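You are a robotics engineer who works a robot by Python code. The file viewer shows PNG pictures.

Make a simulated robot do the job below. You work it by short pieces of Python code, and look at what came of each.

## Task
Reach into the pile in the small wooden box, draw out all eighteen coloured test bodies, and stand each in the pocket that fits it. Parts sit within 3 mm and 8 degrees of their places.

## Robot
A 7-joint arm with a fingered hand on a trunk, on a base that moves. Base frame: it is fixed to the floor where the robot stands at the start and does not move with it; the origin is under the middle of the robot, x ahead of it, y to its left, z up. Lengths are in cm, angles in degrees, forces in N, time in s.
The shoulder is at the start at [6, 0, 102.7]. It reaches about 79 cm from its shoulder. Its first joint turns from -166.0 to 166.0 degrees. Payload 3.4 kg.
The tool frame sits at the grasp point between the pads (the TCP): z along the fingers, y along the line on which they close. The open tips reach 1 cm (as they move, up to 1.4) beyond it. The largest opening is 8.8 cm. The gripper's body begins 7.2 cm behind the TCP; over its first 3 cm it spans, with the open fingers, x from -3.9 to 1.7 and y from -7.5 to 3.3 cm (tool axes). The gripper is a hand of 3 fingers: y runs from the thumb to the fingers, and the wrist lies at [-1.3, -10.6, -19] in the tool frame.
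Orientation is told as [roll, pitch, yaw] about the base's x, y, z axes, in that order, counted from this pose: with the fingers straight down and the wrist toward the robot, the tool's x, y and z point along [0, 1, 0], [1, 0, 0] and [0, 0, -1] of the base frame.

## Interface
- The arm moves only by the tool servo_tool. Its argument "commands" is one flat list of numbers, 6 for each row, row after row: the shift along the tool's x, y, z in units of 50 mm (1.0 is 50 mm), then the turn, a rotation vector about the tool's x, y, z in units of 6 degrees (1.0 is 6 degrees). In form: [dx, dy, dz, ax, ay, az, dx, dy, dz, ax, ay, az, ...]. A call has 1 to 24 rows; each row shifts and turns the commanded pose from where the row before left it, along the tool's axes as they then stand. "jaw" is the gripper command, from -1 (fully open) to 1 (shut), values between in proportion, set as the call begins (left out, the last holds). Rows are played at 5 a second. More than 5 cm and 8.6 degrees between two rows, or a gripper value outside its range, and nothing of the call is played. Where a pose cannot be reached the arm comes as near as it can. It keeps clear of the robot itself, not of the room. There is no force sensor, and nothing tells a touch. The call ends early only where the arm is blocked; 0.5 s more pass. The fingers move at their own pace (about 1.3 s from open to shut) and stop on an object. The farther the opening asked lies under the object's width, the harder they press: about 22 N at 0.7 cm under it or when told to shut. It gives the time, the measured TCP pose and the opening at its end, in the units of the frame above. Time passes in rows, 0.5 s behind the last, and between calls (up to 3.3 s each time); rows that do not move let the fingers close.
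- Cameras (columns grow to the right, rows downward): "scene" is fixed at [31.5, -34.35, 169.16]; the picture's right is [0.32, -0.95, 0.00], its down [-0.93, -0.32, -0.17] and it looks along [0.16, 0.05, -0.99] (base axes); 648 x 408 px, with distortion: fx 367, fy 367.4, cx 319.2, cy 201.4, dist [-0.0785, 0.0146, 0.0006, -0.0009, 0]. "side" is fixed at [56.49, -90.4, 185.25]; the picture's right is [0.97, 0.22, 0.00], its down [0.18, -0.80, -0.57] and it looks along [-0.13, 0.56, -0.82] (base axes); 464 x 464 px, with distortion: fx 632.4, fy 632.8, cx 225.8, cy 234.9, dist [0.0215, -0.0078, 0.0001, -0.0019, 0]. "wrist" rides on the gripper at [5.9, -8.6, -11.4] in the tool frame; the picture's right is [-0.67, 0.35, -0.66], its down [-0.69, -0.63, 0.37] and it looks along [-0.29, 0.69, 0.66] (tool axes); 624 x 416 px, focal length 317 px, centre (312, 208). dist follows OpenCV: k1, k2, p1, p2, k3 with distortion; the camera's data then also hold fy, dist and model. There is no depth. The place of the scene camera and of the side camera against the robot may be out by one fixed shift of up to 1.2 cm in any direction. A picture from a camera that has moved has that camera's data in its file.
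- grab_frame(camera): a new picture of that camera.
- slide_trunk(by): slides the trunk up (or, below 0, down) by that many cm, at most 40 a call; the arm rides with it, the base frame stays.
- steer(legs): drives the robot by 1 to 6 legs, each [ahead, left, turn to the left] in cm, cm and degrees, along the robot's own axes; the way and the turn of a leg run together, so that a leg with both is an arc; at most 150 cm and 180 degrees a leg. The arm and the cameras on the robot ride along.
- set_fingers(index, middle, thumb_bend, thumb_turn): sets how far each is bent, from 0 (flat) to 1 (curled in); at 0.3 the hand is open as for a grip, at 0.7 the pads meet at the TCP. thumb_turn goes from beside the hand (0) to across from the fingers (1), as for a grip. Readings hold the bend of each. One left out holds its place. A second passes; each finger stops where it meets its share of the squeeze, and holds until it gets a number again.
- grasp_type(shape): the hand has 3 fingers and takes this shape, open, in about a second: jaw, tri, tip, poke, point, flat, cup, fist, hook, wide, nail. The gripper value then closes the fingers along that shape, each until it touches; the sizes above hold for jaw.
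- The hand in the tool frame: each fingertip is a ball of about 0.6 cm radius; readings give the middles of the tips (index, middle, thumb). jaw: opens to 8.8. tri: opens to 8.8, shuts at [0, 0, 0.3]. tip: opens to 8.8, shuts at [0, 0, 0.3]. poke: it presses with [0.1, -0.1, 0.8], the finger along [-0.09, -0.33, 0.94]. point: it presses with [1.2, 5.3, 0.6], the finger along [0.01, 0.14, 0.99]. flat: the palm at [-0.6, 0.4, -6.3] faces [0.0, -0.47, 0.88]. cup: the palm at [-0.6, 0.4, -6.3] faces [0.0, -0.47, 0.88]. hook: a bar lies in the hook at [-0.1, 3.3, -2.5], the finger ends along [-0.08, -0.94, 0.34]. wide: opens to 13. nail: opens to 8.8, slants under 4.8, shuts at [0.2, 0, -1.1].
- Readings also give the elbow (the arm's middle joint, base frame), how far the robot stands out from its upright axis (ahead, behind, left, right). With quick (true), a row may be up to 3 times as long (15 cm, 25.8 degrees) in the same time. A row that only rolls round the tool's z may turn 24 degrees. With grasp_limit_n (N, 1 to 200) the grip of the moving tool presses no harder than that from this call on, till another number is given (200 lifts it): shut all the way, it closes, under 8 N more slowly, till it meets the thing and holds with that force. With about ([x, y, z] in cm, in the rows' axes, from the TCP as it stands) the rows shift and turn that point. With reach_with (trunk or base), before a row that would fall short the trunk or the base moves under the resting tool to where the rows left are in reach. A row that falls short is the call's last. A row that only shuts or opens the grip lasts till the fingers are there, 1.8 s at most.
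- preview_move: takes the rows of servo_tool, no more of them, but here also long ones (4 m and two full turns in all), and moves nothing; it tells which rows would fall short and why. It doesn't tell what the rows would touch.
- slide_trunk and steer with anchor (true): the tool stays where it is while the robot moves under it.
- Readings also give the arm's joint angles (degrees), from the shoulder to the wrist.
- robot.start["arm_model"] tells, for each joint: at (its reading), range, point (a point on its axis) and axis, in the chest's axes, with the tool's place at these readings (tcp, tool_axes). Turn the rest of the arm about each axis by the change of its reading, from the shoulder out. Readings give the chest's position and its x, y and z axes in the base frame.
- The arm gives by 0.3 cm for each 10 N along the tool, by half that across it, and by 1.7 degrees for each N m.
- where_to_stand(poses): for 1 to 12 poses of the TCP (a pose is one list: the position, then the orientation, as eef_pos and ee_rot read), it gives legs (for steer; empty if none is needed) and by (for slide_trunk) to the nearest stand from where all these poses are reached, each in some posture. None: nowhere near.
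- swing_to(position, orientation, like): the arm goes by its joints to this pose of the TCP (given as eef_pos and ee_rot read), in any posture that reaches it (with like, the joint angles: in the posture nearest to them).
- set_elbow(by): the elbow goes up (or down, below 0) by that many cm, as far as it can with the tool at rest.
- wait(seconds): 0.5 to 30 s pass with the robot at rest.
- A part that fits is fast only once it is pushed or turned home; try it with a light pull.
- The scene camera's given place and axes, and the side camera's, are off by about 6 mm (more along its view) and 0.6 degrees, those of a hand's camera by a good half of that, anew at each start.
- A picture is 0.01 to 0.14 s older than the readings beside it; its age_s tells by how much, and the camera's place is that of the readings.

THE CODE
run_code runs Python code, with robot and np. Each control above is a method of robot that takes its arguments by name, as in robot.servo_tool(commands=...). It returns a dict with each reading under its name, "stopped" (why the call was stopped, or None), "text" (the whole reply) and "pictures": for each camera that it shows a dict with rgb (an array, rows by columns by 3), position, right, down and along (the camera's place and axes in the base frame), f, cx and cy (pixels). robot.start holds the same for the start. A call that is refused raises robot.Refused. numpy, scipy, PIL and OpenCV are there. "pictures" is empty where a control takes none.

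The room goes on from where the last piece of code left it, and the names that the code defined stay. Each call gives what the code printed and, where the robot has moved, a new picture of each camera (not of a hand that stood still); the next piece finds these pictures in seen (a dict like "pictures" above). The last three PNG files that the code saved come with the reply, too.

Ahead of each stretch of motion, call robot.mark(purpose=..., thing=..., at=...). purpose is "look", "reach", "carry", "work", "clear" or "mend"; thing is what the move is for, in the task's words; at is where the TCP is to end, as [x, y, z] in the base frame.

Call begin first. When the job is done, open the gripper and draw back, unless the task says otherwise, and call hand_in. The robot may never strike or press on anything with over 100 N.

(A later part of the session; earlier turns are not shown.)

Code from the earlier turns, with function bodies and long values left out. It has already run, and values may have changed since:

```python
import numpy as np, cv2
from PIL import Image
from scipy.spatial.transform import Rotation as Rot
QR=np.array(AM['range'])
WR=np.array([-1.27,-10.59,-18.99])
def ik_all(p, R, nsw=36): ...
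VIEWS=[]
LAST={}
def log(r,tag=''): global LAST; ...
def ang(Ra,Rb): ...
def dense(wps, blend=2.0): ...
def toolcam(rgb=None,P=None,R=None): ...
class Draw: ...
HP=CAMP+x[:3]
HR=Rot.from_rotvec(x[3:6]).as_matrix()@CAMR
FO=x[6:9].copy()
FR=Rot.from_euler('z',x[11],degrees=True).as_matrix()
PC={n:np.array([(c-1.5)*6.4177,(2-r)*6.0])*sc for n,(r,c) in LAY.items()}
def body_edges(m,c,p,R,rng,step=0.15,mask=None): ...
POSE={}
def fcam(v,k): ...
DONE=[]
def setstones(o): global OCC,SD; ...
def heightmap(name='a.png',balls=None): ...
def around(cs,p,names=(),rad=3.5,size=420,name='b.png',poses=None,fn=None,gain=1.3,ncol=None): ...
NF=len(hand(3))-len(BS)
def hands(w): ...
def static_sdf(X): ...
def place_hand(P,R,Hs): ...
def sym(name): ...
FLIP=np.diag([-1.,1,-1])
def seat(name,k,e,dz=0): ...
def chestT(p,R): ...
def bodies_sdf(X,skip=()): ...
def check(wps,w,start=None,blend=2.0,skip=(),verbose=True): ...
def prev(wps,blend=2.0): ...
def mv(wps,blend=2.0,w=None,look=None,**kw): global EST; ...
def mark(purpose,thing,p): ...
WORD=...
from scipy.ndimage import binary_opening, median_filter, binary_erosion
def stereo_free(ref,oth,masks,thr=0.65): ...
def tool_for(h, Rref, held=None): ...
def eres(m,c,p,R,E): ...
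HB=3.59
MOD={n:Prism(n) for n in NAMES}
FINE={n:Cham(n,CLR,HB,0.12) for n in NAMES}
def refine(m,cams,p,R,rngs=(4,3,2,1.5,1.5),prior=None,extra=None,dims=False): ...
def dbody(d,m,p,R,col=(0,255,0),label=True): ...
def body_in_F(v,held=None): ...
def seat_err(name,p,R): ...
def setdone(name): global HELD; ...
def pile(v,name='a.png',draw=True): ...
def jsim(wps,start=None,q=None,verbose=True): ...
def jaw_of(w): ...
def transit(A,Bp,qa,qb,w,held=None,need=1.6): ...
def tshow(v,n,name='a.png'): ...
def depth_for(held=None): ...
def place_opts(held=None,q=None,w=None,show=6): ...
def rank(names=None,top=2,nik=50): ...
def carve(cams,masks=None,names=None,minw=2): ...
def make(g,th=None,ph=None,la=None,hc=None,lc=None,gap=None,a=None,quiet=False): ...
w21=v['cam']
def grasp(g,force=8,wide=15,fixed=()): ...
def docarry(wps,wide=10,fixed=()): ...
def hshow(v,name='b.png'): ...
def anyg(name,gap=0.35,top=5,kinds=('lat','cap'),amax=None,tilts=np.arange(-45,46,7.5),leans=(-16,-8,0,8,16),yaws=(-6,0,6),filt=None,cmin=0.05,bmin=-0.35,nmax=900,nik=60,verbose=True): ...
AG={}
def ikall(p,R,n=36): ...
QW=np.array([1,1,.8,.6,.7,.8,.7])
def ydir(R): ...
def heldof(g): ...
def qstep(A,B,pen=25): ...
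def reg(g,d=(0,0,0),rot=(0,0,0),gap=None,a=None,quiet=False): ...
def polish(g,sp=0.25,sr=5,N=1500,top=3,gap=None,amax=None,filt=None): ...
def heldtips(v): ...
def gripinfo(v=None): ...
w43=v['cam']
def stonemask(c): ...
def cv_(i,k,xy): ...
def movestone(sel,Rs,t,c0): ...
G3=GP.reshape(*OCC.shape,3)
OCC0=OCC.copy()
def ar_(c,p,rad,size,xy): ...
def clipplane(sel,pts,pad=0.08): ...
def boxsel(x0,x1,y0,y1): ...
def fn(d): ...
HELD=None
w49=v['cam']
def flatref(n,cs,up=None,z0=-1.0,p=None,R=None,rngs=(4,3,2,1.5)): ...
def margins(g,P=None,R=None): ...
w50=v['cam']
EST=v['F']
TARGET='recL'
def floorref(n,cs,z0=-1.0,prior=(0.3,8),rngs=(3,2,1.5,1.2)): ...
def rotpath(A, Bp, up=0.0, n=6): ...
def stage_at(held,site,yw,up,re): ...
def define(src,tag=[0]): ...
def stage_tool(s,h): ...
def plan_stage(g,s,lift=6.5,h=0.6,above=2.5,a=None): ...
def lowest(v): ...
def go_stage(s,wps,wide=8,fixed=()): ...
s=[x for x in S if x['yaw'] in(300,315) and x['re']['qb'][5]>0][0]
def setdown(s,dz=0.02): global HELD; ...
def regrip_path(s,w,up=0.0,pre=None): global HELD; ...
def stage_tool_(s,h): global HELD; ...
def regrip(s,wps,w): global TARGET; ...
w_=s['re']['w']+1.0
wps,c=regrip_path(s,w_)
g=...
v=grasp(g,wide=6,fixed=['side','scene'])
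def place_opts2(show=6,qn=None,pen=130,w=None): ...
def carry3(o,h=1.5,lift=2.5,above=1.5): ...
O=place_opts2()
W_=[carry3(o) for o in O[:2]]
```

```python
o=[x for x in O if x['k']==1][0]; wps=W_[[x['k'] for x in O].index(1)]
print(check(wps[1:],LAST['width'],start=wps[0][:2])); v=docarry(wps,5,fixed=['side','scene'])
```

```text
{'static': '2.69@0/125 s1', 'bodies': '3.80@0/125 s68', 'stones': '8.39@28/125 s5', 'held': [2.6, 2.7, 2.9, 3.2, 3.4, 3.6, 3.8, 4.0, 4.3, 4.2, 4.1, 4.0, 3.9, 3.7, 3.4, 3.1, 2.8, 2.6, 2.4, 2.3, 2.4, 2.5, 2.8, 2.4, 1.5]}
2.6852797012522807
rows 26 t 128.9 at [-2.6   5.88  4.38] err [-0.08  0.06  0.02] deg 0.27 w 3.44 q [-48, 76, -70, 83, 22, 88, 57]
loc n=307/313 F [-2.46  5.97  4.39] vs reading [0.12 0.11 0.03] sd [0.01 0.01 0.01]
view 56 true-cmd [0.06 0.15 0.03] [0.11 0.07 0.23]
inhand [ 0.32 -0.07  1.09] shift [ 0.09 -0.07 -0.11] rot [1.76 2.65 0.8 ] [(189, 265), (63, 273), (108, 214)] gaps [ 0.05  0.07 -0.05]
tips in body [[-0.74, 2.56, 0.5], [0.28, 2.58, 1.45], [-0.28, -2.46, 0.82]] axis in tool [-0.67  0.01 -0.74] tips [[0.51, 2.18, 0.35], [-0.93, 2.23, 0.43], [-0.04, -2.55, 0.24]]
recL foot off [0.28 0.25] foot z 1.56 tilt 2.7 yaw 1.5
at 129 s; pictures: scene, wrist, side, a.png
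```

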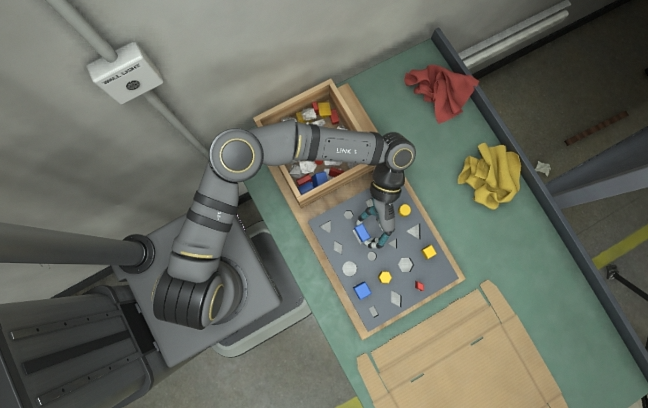

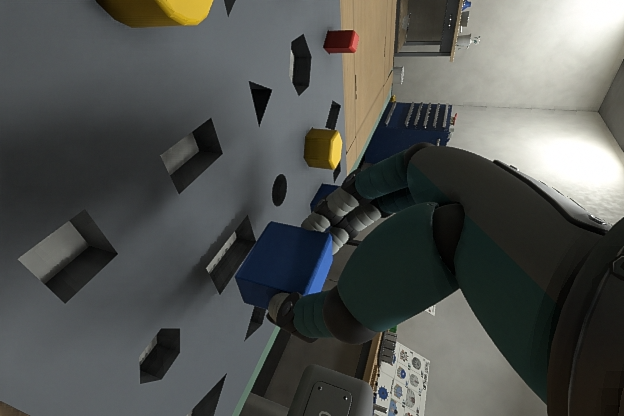

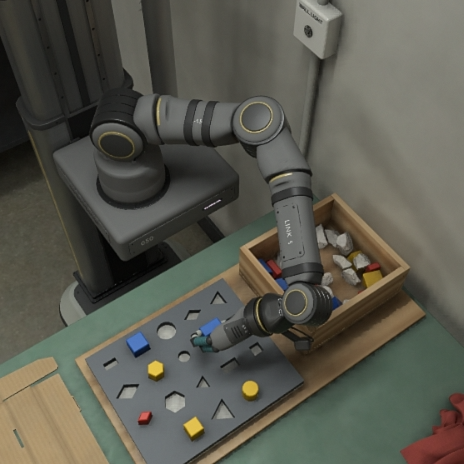

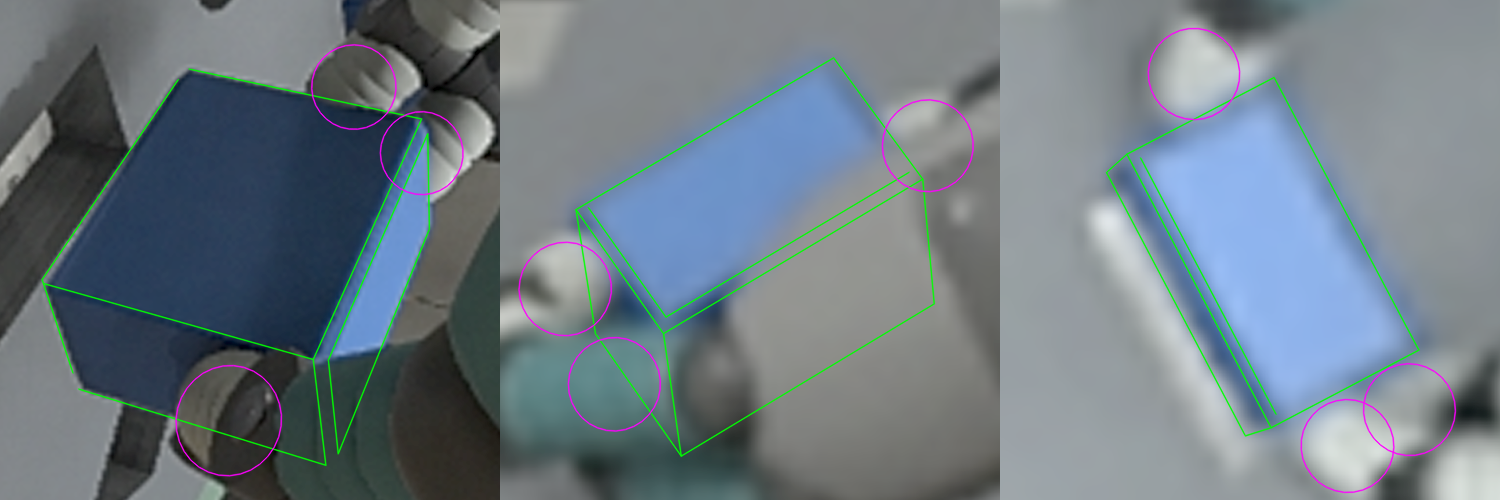

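```python
print({k:LAST[k] for k in LAST if 'elbow' in k}, (np.array(LAST['elbow'])-FO)@FR)
n,p1,R1=HELD; R0_=Rot.from_rotvec(-np.radians([1.76,2.65,0.8])).as_matrix()@R1; p0=p1-np.array([0.09,-0.07,-0.11])
ims=[]
for i in(55,56):
    ct=toolcam(VIEWS[i]['pics']['wrist']['rgb'],HP,HR); d=Draw(ct,(228,212,343,322),7,2.2 if i==56 else 1.5); dbody(d,MOD[n],p0,R0_,label=False); ims.append(d.im)
    p,R,sc=refine(MOD[n],[ct],p0,R0_,rngs=(2,1.5,1.2),prior=(0.1,1.5)); print(i,p-p0,np.degrees(Rot.from_matrix(R@R0_.T).as_rotvec()),sc)
Image.fromarray(np.hstack(ims)).save('a.png')
```

```text
{'elbow': [44.67, -14.65, 107.78]} [-18.95  27.82  28.4 ]
55 [ 0. -0. -0.] [-0.05 -0.02  0.  ] [(194, 267)]
56 [ 0.04 -0.03 -0.05] [ 0.46  2.38 -0.99] [(183, 267)]
at 129 s; pictures: a.png
```

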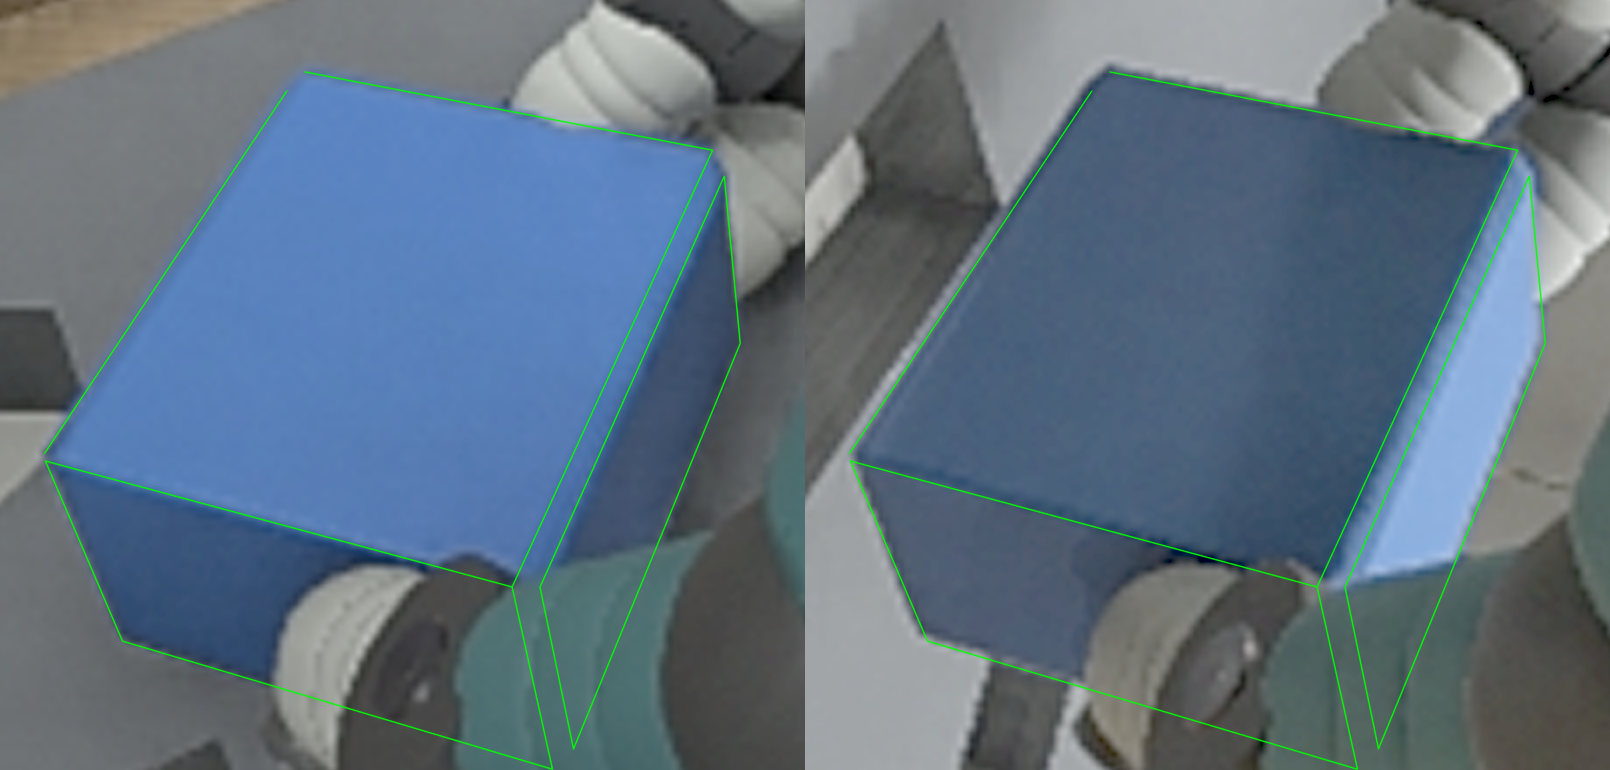

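```python
HELD=(n,p0,R0_)
def peek(v,prior=(0.1,2)):
    n,p0,R0_=HELD; ct=toolcam(v['pics']['wrist']['rgb'],HP,HR); p,R,sc=refine(MOD[n],[ct],p0,R0_,rngs=(3,2,1.5,1.2),prior=prior)
    E=body_edges(FINE[n],ct,p0,R0_,3,0.12); r=eres(FINE[n],ct,p0,R0_,E); print('peek shift',p-p0,'rot',np.degrees(Rot.from_matrix(R@R0_.T).as_rotvec()),sc,'median px %.2f'%np.median(np.abs(r))); return p,R,np.median(np.abs(r))
def insert2(depth=None,gain=0.8,mouth=0.3):
    name=HELD[0]; depth=depth_for() if depth is None else depth
    P1,R1=tool_for(mouth,EST[1]); print('corr',P1-EST[0],'%.1f deg'%ang(R1,EST[1]))
    v=mv([(P1,R1,0.6)],blend=1,look='mouth '+name); _,_,md=peek(v); seat_err(name,*body_in_F(v))
    P1,R1=tool_for(0.15,EST[1]); P2,_=tool_for(depth,EST[1]); e=(P1-EST[0])[:2]
    if np.linalg.norm(e)>0.3 or md>0.8: print('stop',e,md); hshow(v); return v
    wps=[(P1,R1,0.2),(P2,R1,0.5)]; check(wps,LAST['width'],blend=1)
    v=mv(wps,blend=1,look='in '+name); peek(v); seat_err(name,*body_in_F(v)); hshow(v); return v
v=insert2()
```

```text
corr [-0.06 -0.16 -1.23] 0.3 deg
rows 3 t 130.0 at [-2.44  5.83  3.16] err [0.09 0.01 0.  ] deg 0.27 w 3.44 q [-47, 77, -68, 82, 23, 87, 58]
loc n=278/283 F [-2.41  5.87  3.15] vs reading [ 0.05  0.06 -0.02] sd [0.01 0.01 0.01]
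view 57 true-cmd [ 0.12  0.05 -0.02] [0.15 0.11 0.2 ]
peek shift [ 0.06 -0.03 -0.07] rot [1.6  2.5  0.47] [(182, 265)] median px 0.44
recL foot off [0.11 0.06] foot z 0.29 tilt 0.2 yaw 0.2
{'static': '0.51@24/25 s0', 'bodies': '3.80@0/25 s68', 'stones': '11.86@22/25 s19', 'held': [0.2, -0.1, -0.5, -0.9, -1.2]}
rows 5 t 131.6 at [-2.54  5.78  1.64] err [-0.02 -0.04  0.  ] deg 0.52 w 3.41 q [-48, 80, -69, 82, 26, 86, 58]
loc n=235/238 F [-2.57  5.86  1.77] vs reading [0.05 0.14 0.04] sd [0.01 0.01 0.01]
view 58 true-cmd [-0.05  0.05  0.12] [-0.16 -0.34 -0.22]
peek shift [-0.01  0.05 -0.01] rot [ 1.36  0.9  -0.06] [(124, 267)] median px 0.31
recL foot off [-0.03  0.04] foot z -1.10 tilt 0.4 yaw 0.2
at 132 s; pictures: scene, wrist, side, b.png
```

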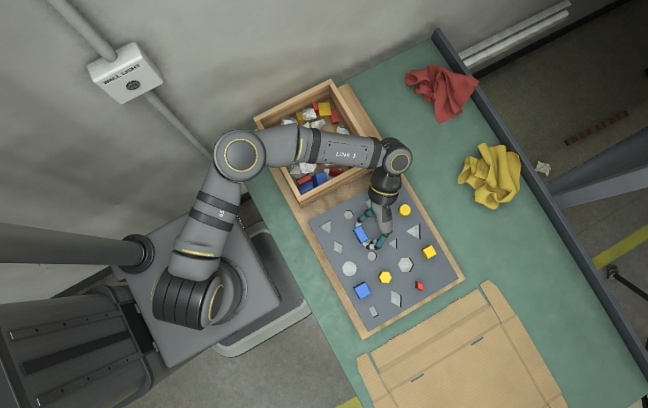

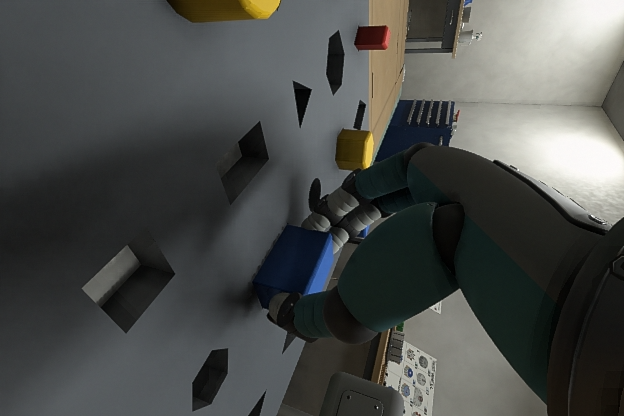

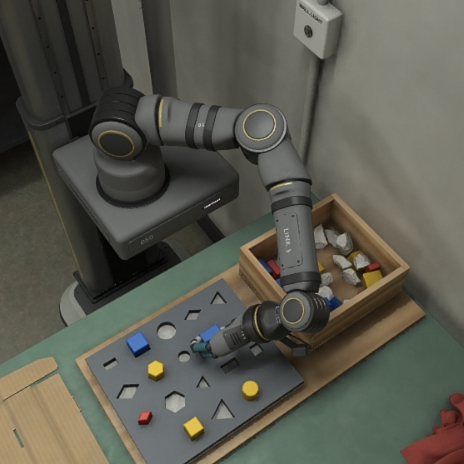

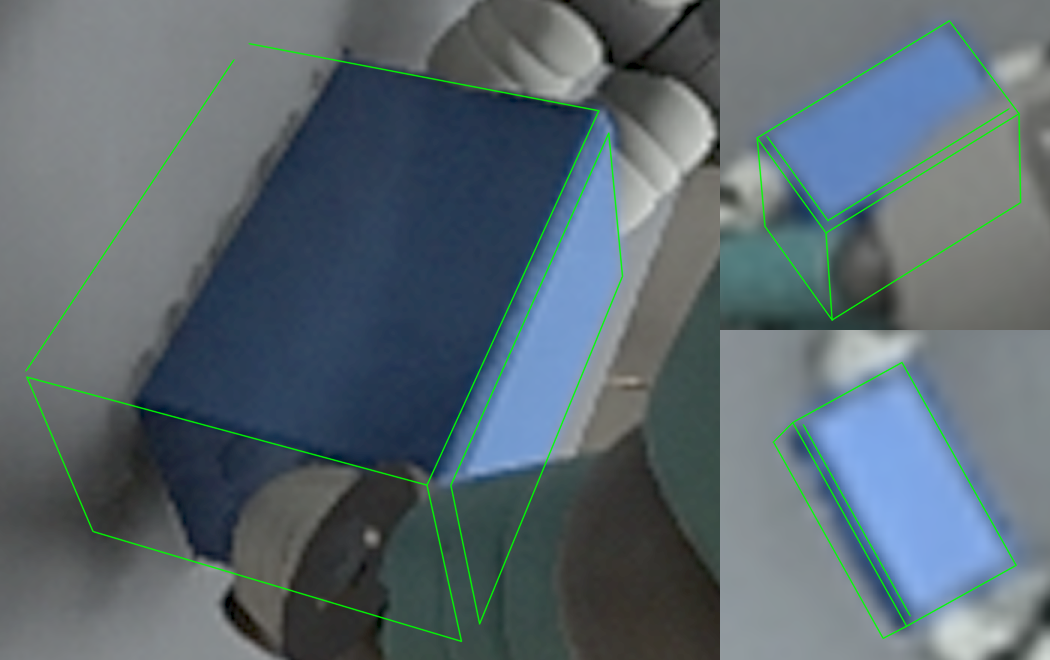

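```python
setdone('recL'); pile(VIEWS[54],'b.png'); FIX=[fcam(VIEWS[54],'side'),fcam(VIEWS[54],'scene')]
w51=VIEWS[51]['cam']; w52=VIEWS[52]['cam']
for i in(49,50,51): VIEWS[i]['cam'].poses=dict({n:POSE[n] for n in POSE if n not in DONE},recL=VIEWS[50]['cam'].poses['recL'])
stereo_free(w50,[w49,w51],[VIEWS[49]['hm'],VIEWS[51]['hm']]); stereo_free(w49,[w50,w51,VIEWS[48]['cam']],[VIEWS[50]['hm'],VIEWS[51]['hm'],VIEWS[48]['hm']]); stereo_free(w51,[w50,w49],[VIEWS[50]['hm'],VIEWS[49]['hm']])
def recarve2(ids,region,old=None,fix=None):
    old=OCC if old is None else old; fix=fix or FIX; new=carve([VIEWS[i]['cam'] for i in ids]+fix,[VIEWS[i]['hm'] for i in ids]+[None]*len(fix),minw=2)
    setstones(binary_opening(np.where(region,new,new&old),np.ones((3,3,3))))
OCC1=OCC.copy(); recarve2([49,50,51],boxsel(-9.8,3.2,23.8,33.6),OCC0); heightmap('a.png')
```

```text
at 132 s; pictures: b.png, a.png
```

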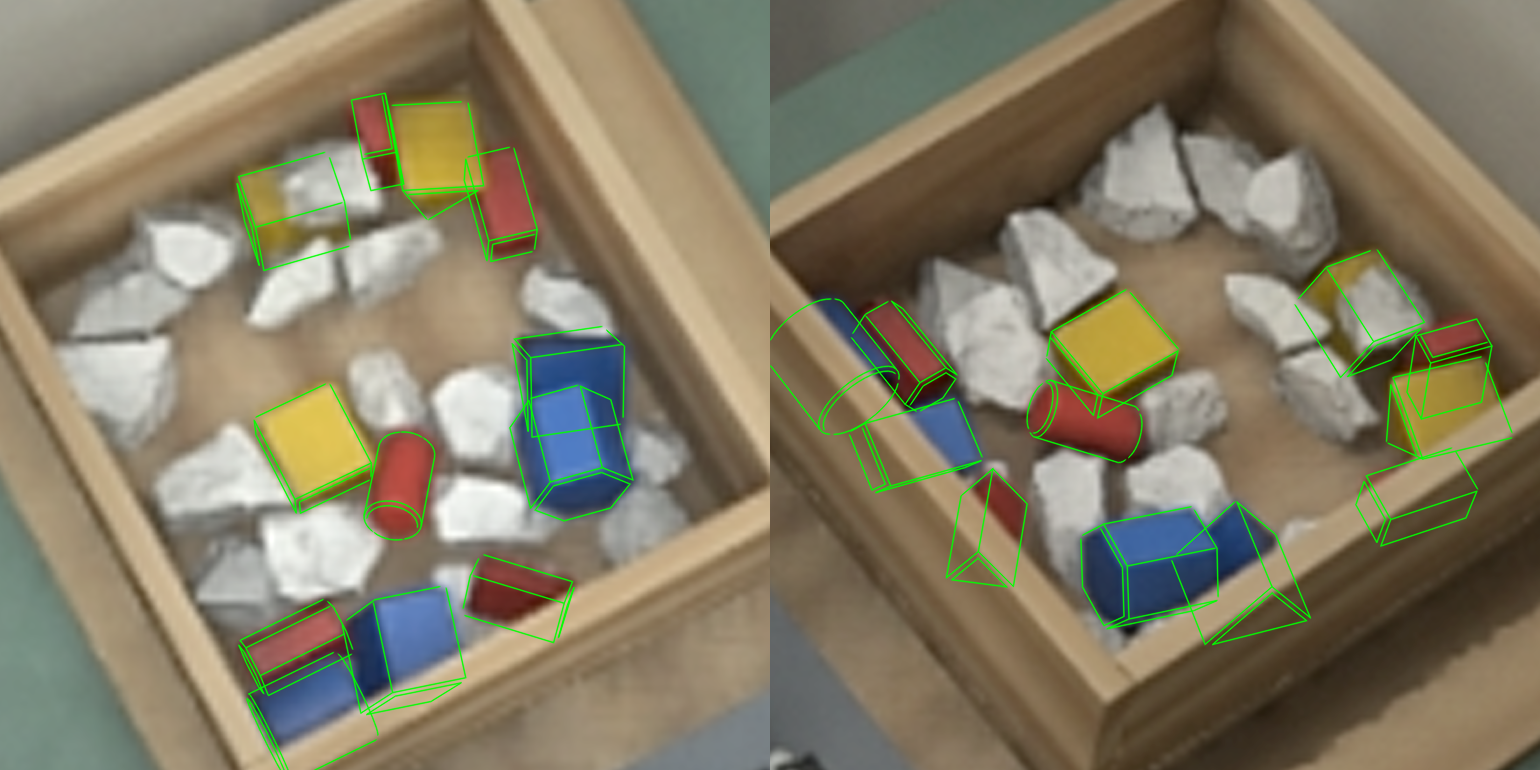

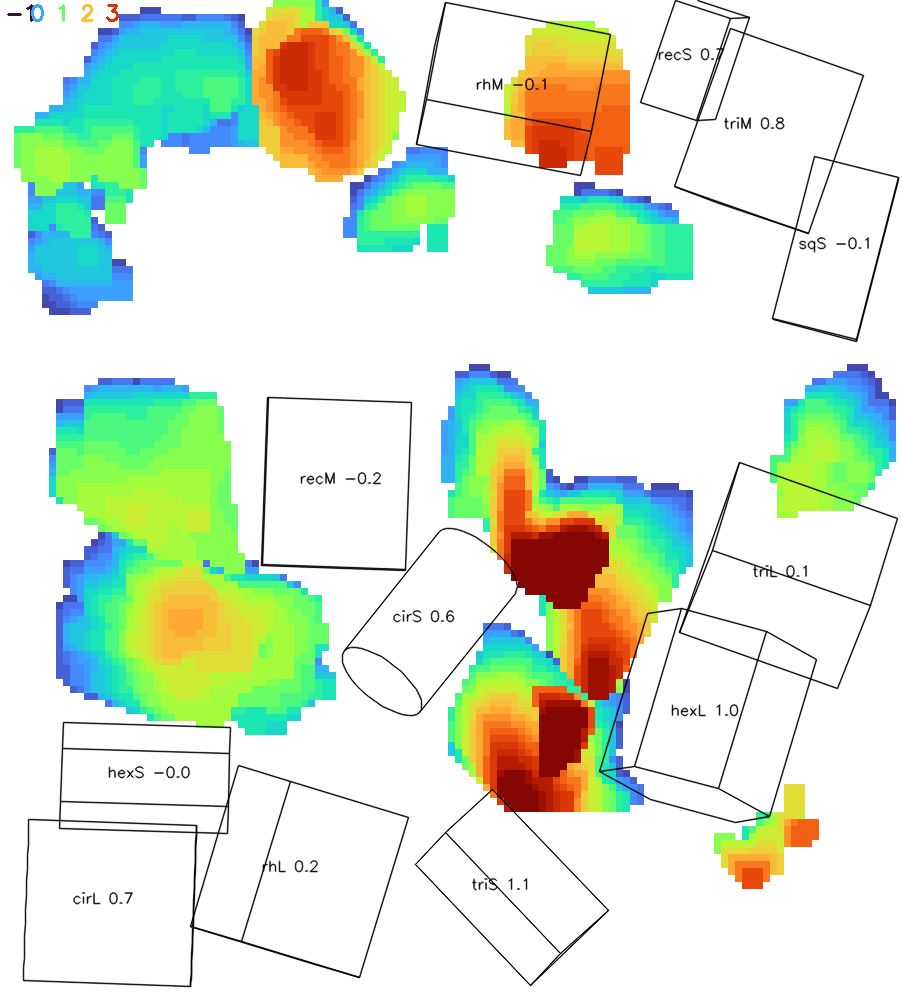

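```python
reg_=boxsel(-9.8,3.2,23.8,33.6); o_=np.where(reg_,OCC,OCC0)
for b,zm in(((-0.3,3.2,27,31),0.9),((-2.6,-0.3,29,33.6),1.4),((-0.3,0.2,30.5,33.6),1.0),((-2.2,2.2,23.8,27),1.35),((-2.2,-0.3,27,29),0.8),((-2.2,2.2,23.8,24.4),0.5)): o_[boxsel(*b)&(G3[...,2]>zm)]=False
o_[boxsel(-0.9,0.1,27,30.3)]=False
setstones(binary_opening(o_,np.ones((3,3,3)))); heightmap('a.png')
def jsim2(wps,start,q,bias=0.0,Wt=np.ones(7),sub=2):
    P,R=dense([start]+list(wps)); Q=[q]; EL=[]
    for p,r in zip(P[1:],R[1:]):
        a,b,c,Rc=chestT(p,r); qs,el=ik_all(a,b,360)
        if not len(qs): continue
        i=(np.linalg.norm((qs-q)*Wt,axis=1)+bias*np.abs(qs[:,2])).argmin(); q=qs[i]; Q.append(q); EL.append((el[i]@Rc.T+c-FO)@FR)
    return np.array(Q),np.array(EL)
q55=np.array([12,61,-21,79,67,92,-85.]); print([k for k in VIEWS[55]])
for b,Wt in((0,np.ones(7)),(0.1,np.ones(7)),(0,np.array([1,1,1,1,.7,.7,.7])),(0,np.array([1,1,1,1,1.3,1.3,1.3]))):
    Q,EL=jsim2(W_[1],VIEWS[55]['F'],q55,b,Wt); print(b,Wt,Q[-1].round(),EL[-1])
```

```text
['tag', 'pics', 'pos', 'rot', 'tips', 'width', 'q', 'bend', 'shape', 'chest', 'chestR', 'cmd', 'cam', 'hm', 'F', 'ngood', 'sd']
0 [1. 1. 1. 1. 1. 1. 1.] [-48.  77. -70.  82.  23.  88.  57.] [-19.21  27.86  28.31]
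0.1 [1. 1. 1. 1. 1. 1. 1.] [-47.  73. -66.  82.  19.  87.  60.] [-19.04  27.26  29.56]
0 [1.  1.  1.  1.  0.7 0.7 0.7] [-32.  57. -38.  82.  -7.  85.  78.] [-17.89  21.62  35.56]
0 [1.  1.  1.  1.  1.3 1.3 1.3] [-51.  95. -88.  82.  43.  96.  44.] [-19.91  29.13  21.22]
at 132 s; pictures: a.png
```

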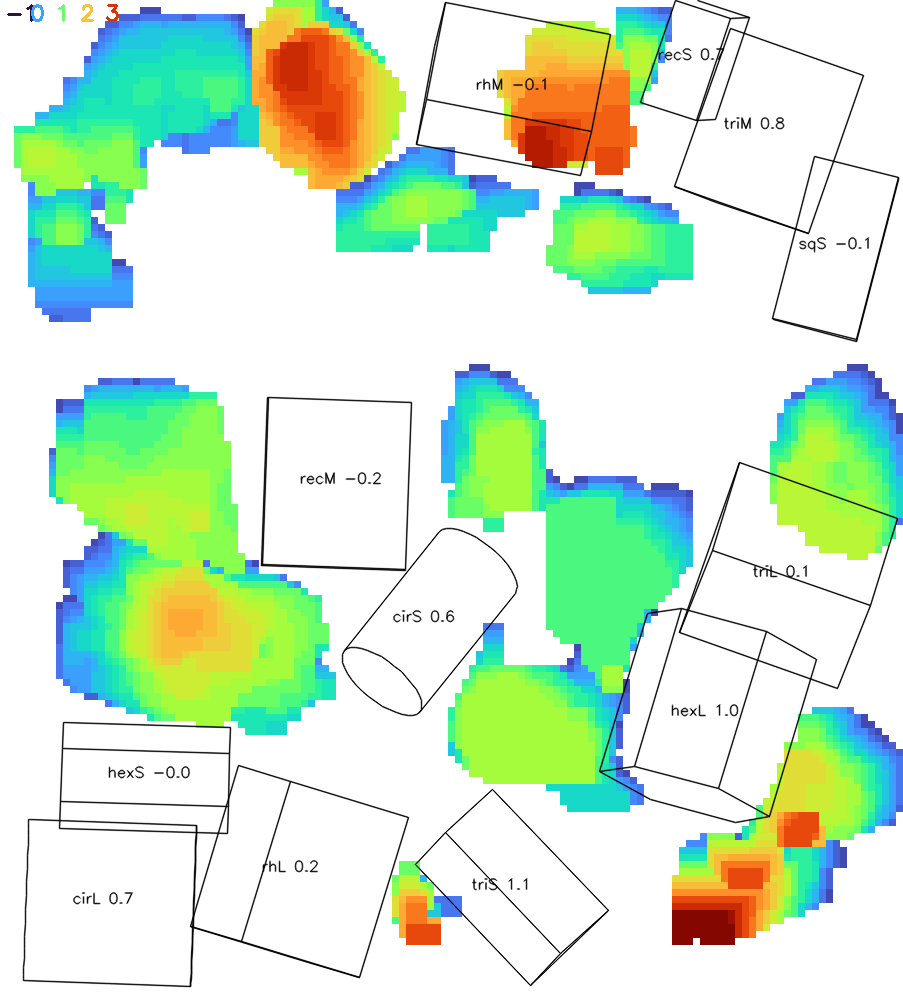

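```python
def jsim(wps,start=None,q=None,verbose=True):
    P,R=dense([start or EST]+list(wps)); q=np.array(LAST['joint angles']) if q is None else q; Q=[q]; worst=0; EL=[]; WP=[]
    for p,r in zip(P[1:],R[1:]):
        a,b,c,Rc=chestT(p,r); qs,el=ik_all(a,b,240)
        if not len(qs): worst=999; continue
        i=np.linalg.norm(qs-q,axis=1).argmin(); worst=max(worst,np.abs(qs[i]-q).max()); q=qs[i]; Q.append(q); EL.append((el[i]@Rc.T+c-FO)@FR); WP.append(p+r@WR)
    Q=np.array(Q); EL=np.array(EL); WP=np.array(WP); X=EL[:,None]+np.linspace(0,0.85,8)[None,:,None]*(WP-EL)[:,None]; cl=(static_sdf(X)-np.linspace(7,5,8)).min()
    if verbose: print('jsim step %.0f'%worst,'travel',np.abs(np.diff(Q,axis=0)).sum(0).round().astype(int).tolist(),'end',q.round().astype(int).tolist(),'margin %.0f'%np.minimum(Q-QR[:,0],QR[:,1]-Q).min(),'|q6|min %.0f'%np.abs(Q[:,5]).min(),'arm clr %.1f'%cl,'elbow',EL[-1].round())
    jsim.cl=cl; return worst,Q
for n in['recM','cirS','hexL','recS']: AG[n]=anyg(n,top=5,kinds=('lat','cap'),amax=24 if n!='cirS' else 26)
rank(['cirS','recM','recS','hexL'])
```

```text
recM cap s0.78 P [-4.59 30.89  0.62] w3.23 ang [0, 0, 0] 4 clr [ 0.68  0.24 -0.5   0.18] ydir88 tilt7 lean-0 axis [ 0.  1. -0.] [-1, 29, 16, 122, 67, 28, -136]
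recM cap s0.71 P [-4.55 30.93  0.64] w3.28 ang [8, 8, 8] 13 clr [ 0.4   0.26 -0.52  0.28] ydir88 tilt-0 lean-8 axis [-0.    0.99 -0.14] [-8, 31, 12, 114, 42, 32, -105]
recM cap s0.68 P [-4.55 30.89  0.84] w3.23 ang [0, 0, 0] 13 clr [ 0.95  0.16 -0.52  0.27] ydir88 tilt-0 lean-0 axis [-0.  1. -0.] [-2, 32, 14, 116, 55, 35, -120]
recM cap s0.64 P [-4.3  30.93  0.64] w3.33 ang [10, 10, 10] 15 clr [ 0.39  0.3  -0.54  0.27] ydir82 tilt1 lean-8 axis [ 0.1   0.98 -0.14] [-8, 30, 13, 116, 44, 28, -102]
recM cap s0.60 P [-4.34 30.92  0.62] w3.28 ang [8, 8, 8] 12 clr [ 0.32  0.18 -0.32  0.28] ydir87 tilt7 lean-8 axis [ 0.    0.99 -0.14] [-7, 28, 14, 120, 50, 23, -115]
cirS cap s0.49 P [-2.08 27.76  1.2 ] w3.41 ang [16, 16, 16] 16 clr [ 0.92  0.36 -0.29  0.26] ydir-131 tilt7 lean8 axis [ 0.    0.96 -0.28] [-32, 63, -6, 59, -4, 103, 158]
cirS lat s0.31 P [-2.93 27.51  1.78] w1.83 ang [23, 16, 19] 32 clr [ 1.64  0.32 -0.26  0.49] ydir-28 tilt15 lean6 axis [-0.98 -0.13 -0.18] [-41, 33, 3, 114, 116, -55, -63]
cirS cap s0.29 P [-2.11 27.78  1.22] w3.46 ang [17, 17, 8] 17 clr [ 0.95  0.49 -0.38  0.33] ydir-135 tilt-1 lean8 axis [ 0.1   0.96 -0.28] [-46, 65, -28, 62, 10, 101, 157]
cirS cap s0.28 P [-2.25 27.89  1.18] w3.41 ang [16, 16, 16] 16 clr [ 0.89  0.36 -0.31  0.21] ydir-133 tilt14 lean9 axis [ 0.    0.96 -0.28] [-29, 66, -5, 54, 0, 107, 155]
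cirS lat s0.23 P [-2.94 27.45  1.38] w1.99 ang [15, 12, 12] 22 clr [ 1.11  0.31 -0.56  0.38] ydir-22 tilt8 lean10 axis [-0.93 -0.19 -0.33] [-34, 30, 10, 124, 97, -51, -47]
hexL cap s0.73 P [ 3.23 26.34  2.79] w3.23 ang [0, 0, 0] 14 clr [ 1.49 -0.27  0.75  0.28] ydir73 tilt7 lean-10 axis [ 0. -1.  0.] [-2, 31, 13, 107, 32, 27, -91]
hexL cap s0.67 P [ 3.2  26.34  2.77] w3.23 ang [0, 0, 0] 22 clr [ 1.89 -0.23  0.69  0.27] ydir73 tilt15 lean-10 axis [ 0. -1.  0.] [-2, 28, 14, 113, 36, 17, -98]
hexL cap s0.62 P [ 2.45 26.31  2.21] w3.37 ang [17, 17, 5] 29 clr [0.86 0.14 0.25 0.28] ydir-91 tilt-44 lean3 axis [-0.1   0.96 -0.28] [-41, 43, 4, 108, -71, 66, -156]
hexL cap s0.60 P [ 3.41 26.2   2.58] w3.28 ang [8, 5, 8] 21 clr [ 1.89 -0.21  0.5   0.25] ydir75 tilt15 lean-3 axis [ 0.   -0.99 -0.14] [5, 30, 16, 115, 63, 21, -129]
hexL cap s0.60 P [ 2.45 26.32  2.21] w3.40 ang [16, 16, 7] 22 clr [1.43 0.02 0.27 0.34] ydir-95 tilt-44 lean-1 axis [-0.    0.96 -0.28] [-41, 43, 3, 107, -67, 64, -155]
recS lat s-0.51 P [ 2.91 39.51  2.47] w1.16 ang [8, 3, 0] 33 clr [ 0.41 -0.28 -0.48  0.36] ydir-19 tilt-22 lean6 axis [ 0.34 -0.   -0.94] [-37, 34, 5, 114, 70, -30, -12]
recS lat s-0.56 P [ 2.88 39.52  2.26] w1.18 ang [3, 10, 10] 23 clr [ 0.5  -0.19 -0.74  0.36] ydir-16 tilt-21 lean16 axis [ 0.33  0.17 -0.93] [-38, 37, 7, 117, 59, -42, -5]
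recS lat s-0.59 P [ 2.98 39.75  2.46] w1.15 ang [11, 6, 6] 35 clr [ 0.33 -0.21 -0.46  0.3 ] ydir-13 tilt-22 lean8 axis [ 0.34  0.04 -0.94] [-35, 34, 6, 116, 60, -30, -9]
recS lat s-0.78 P [ 2.86 39.48  2.25] w1.17 ang [6, 10, 10] 29 clr [ 0.47 -0.27 -0.73  0.38] ydir-18 tilt-28 lean16 axis [ 0.45  0.17 -0.88] [-33, 38, 11, 120, 46, -46, 9]
recS lat s-1.08 P [ 2.95 39.53  2.47] w1.18 ang [10, 10, 9] 22 clr [ 0.11 -0.34 -0.5   0.35] ydir-11 tilt-15 lean-0 axis [ 0.23 -0.11 -0.97] [-37, 34, 2, 109, 95, -20, -47]
cirS s-0.35 G [0.0, -55.0, 0.0, 1.1, 0.0] w1.94 ang [16.0, 24.0] clr [ 0.69  0.2  -0.45] pc0.46 dz0.00 tilt16 ydir-33>0 [-26, 29, 18, 132, 81, -53, -15] [-26, 33, -16, 138, 64, -51, -72]
cirS s-0.38 G [0.0, -55.0, 12.0, 1.1, 0.0] w1.94 ang [17.0, 23.0] clr [ 0.61  0.45 -0.59] pc0.50 dz0.00 tilt16 ydir-24>5 [-43, 27, 0, 135, 76, -45, -14] [-26, 31, -17, 139, 62, -45, -80]
recM none (clearance)
recS none (clearance)
hexL s-1.13 G [0.0, 60.0, 6.0, 1.1, -0.3] w3.26 ang [6.0, 6.0] clr [ 0.11  0.36 -0.91] pc0.22 dz0.00 tilt23 ydir157>-175 [6, 70, 19, 53, 20, 98, -158] [5, 69, 10, 66, -54, 99, -139]
hexL s-2.59 G [0.0, 55.0, -12.0, 0.35, -0.3] w3.33 ang [13.0, 29.0] clr [ 0.39 -0.32 -1.17] pc0.37 dz0.21 tilt33 ydir177>-10 [26, 50, 50, 96, -23, 55, -158] [59, 57, 11, 95, 76, 61, -85]
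at 132 s; pictures: none, as the robot has not moved
```

```python
def topview(c,z,x0,x1,y0,y1,sc=50,gain=1.3,names=None):
    xs=np.arange(x0,x1,1/sc); ys=np.arange(y1,y0,-1/sc); X=np.stack(np.meshgrid(xs,ys),-1); X=np.concatenate([X,np.full(X.shape[:2]+(1,),z)],-1); u=c.proj(X).astype(np.float32)
    im=np.clip(cv2.remap(c.rgb,u[...,0],u[...,1],cv2.INTER_CUBIC)*float(gain),0,255).astype(np.uint8); f=lambda p:(int((p[0]-x0)*sc),int((y1-p[1])*sc))
    for x in range(int(np.ceil(x0)),int(x1)+1):
        for y in range(int(np.ceil(y0)),int(y1)+1): cv2.drawMarker(im,f((x,y)),(255,0,255),cv2.MARKER_CROSS,5,1)
    for x in range(int(np.ceil(x0)),int(x1)+1): cv2.putText(im,str(x),(f((x,0))[0]-8,14),0,.45,(0,255,0),1)
    for y in range(int(np.ceil(y0)),int(y1)+1): cv2.putText(im,str(y),(2,f((0,y))[1]+4),0,.45,(0,255,0),1)
    return im
Image.fromarray(np.vstack([np.hstack([topview(c,0.7,-9.5,1.5,25,35) for c in cc]) for cc in([w49,w50,w51],[w21,FIX[0],FIX[1]])])).save('a.png')
```

```text
at 132 s; pictures: a.png
```

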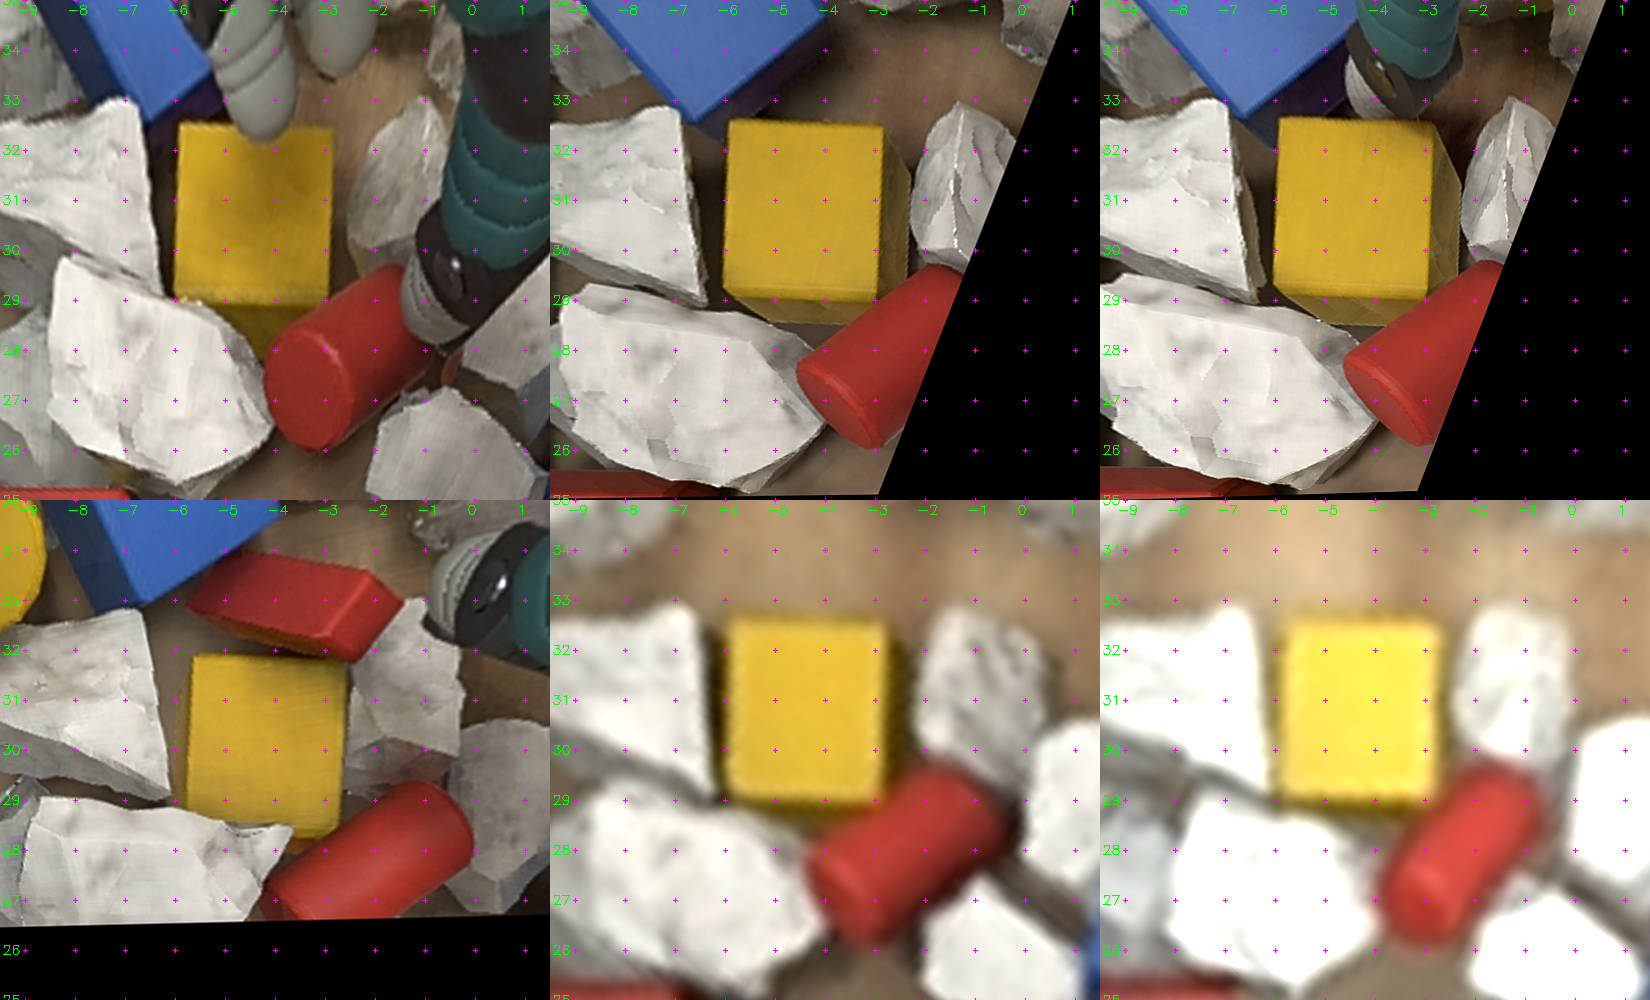

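```python
Image.fromarray(np.hstack([topview(c,0.7,-7,-2.5,25.5,30,sc=120,gain=1.15) for c in [w49,w50,w51]])).save('a.png')
around([w49,w50,w51,w52,VIEWS[48]['cam'],w43],np.array([-4.7,28.2,0.7]),[],2.2,500,'b.png',ncol=3,gain=1.3); print(w49.p,w50.p,w51.p)
```

```text
[-4.25 16.63 15.09] [ 1.98 23.93 13.94] [ 0.77 24.62 10.18]
at 132 s; pictures: a.png, b.png
```

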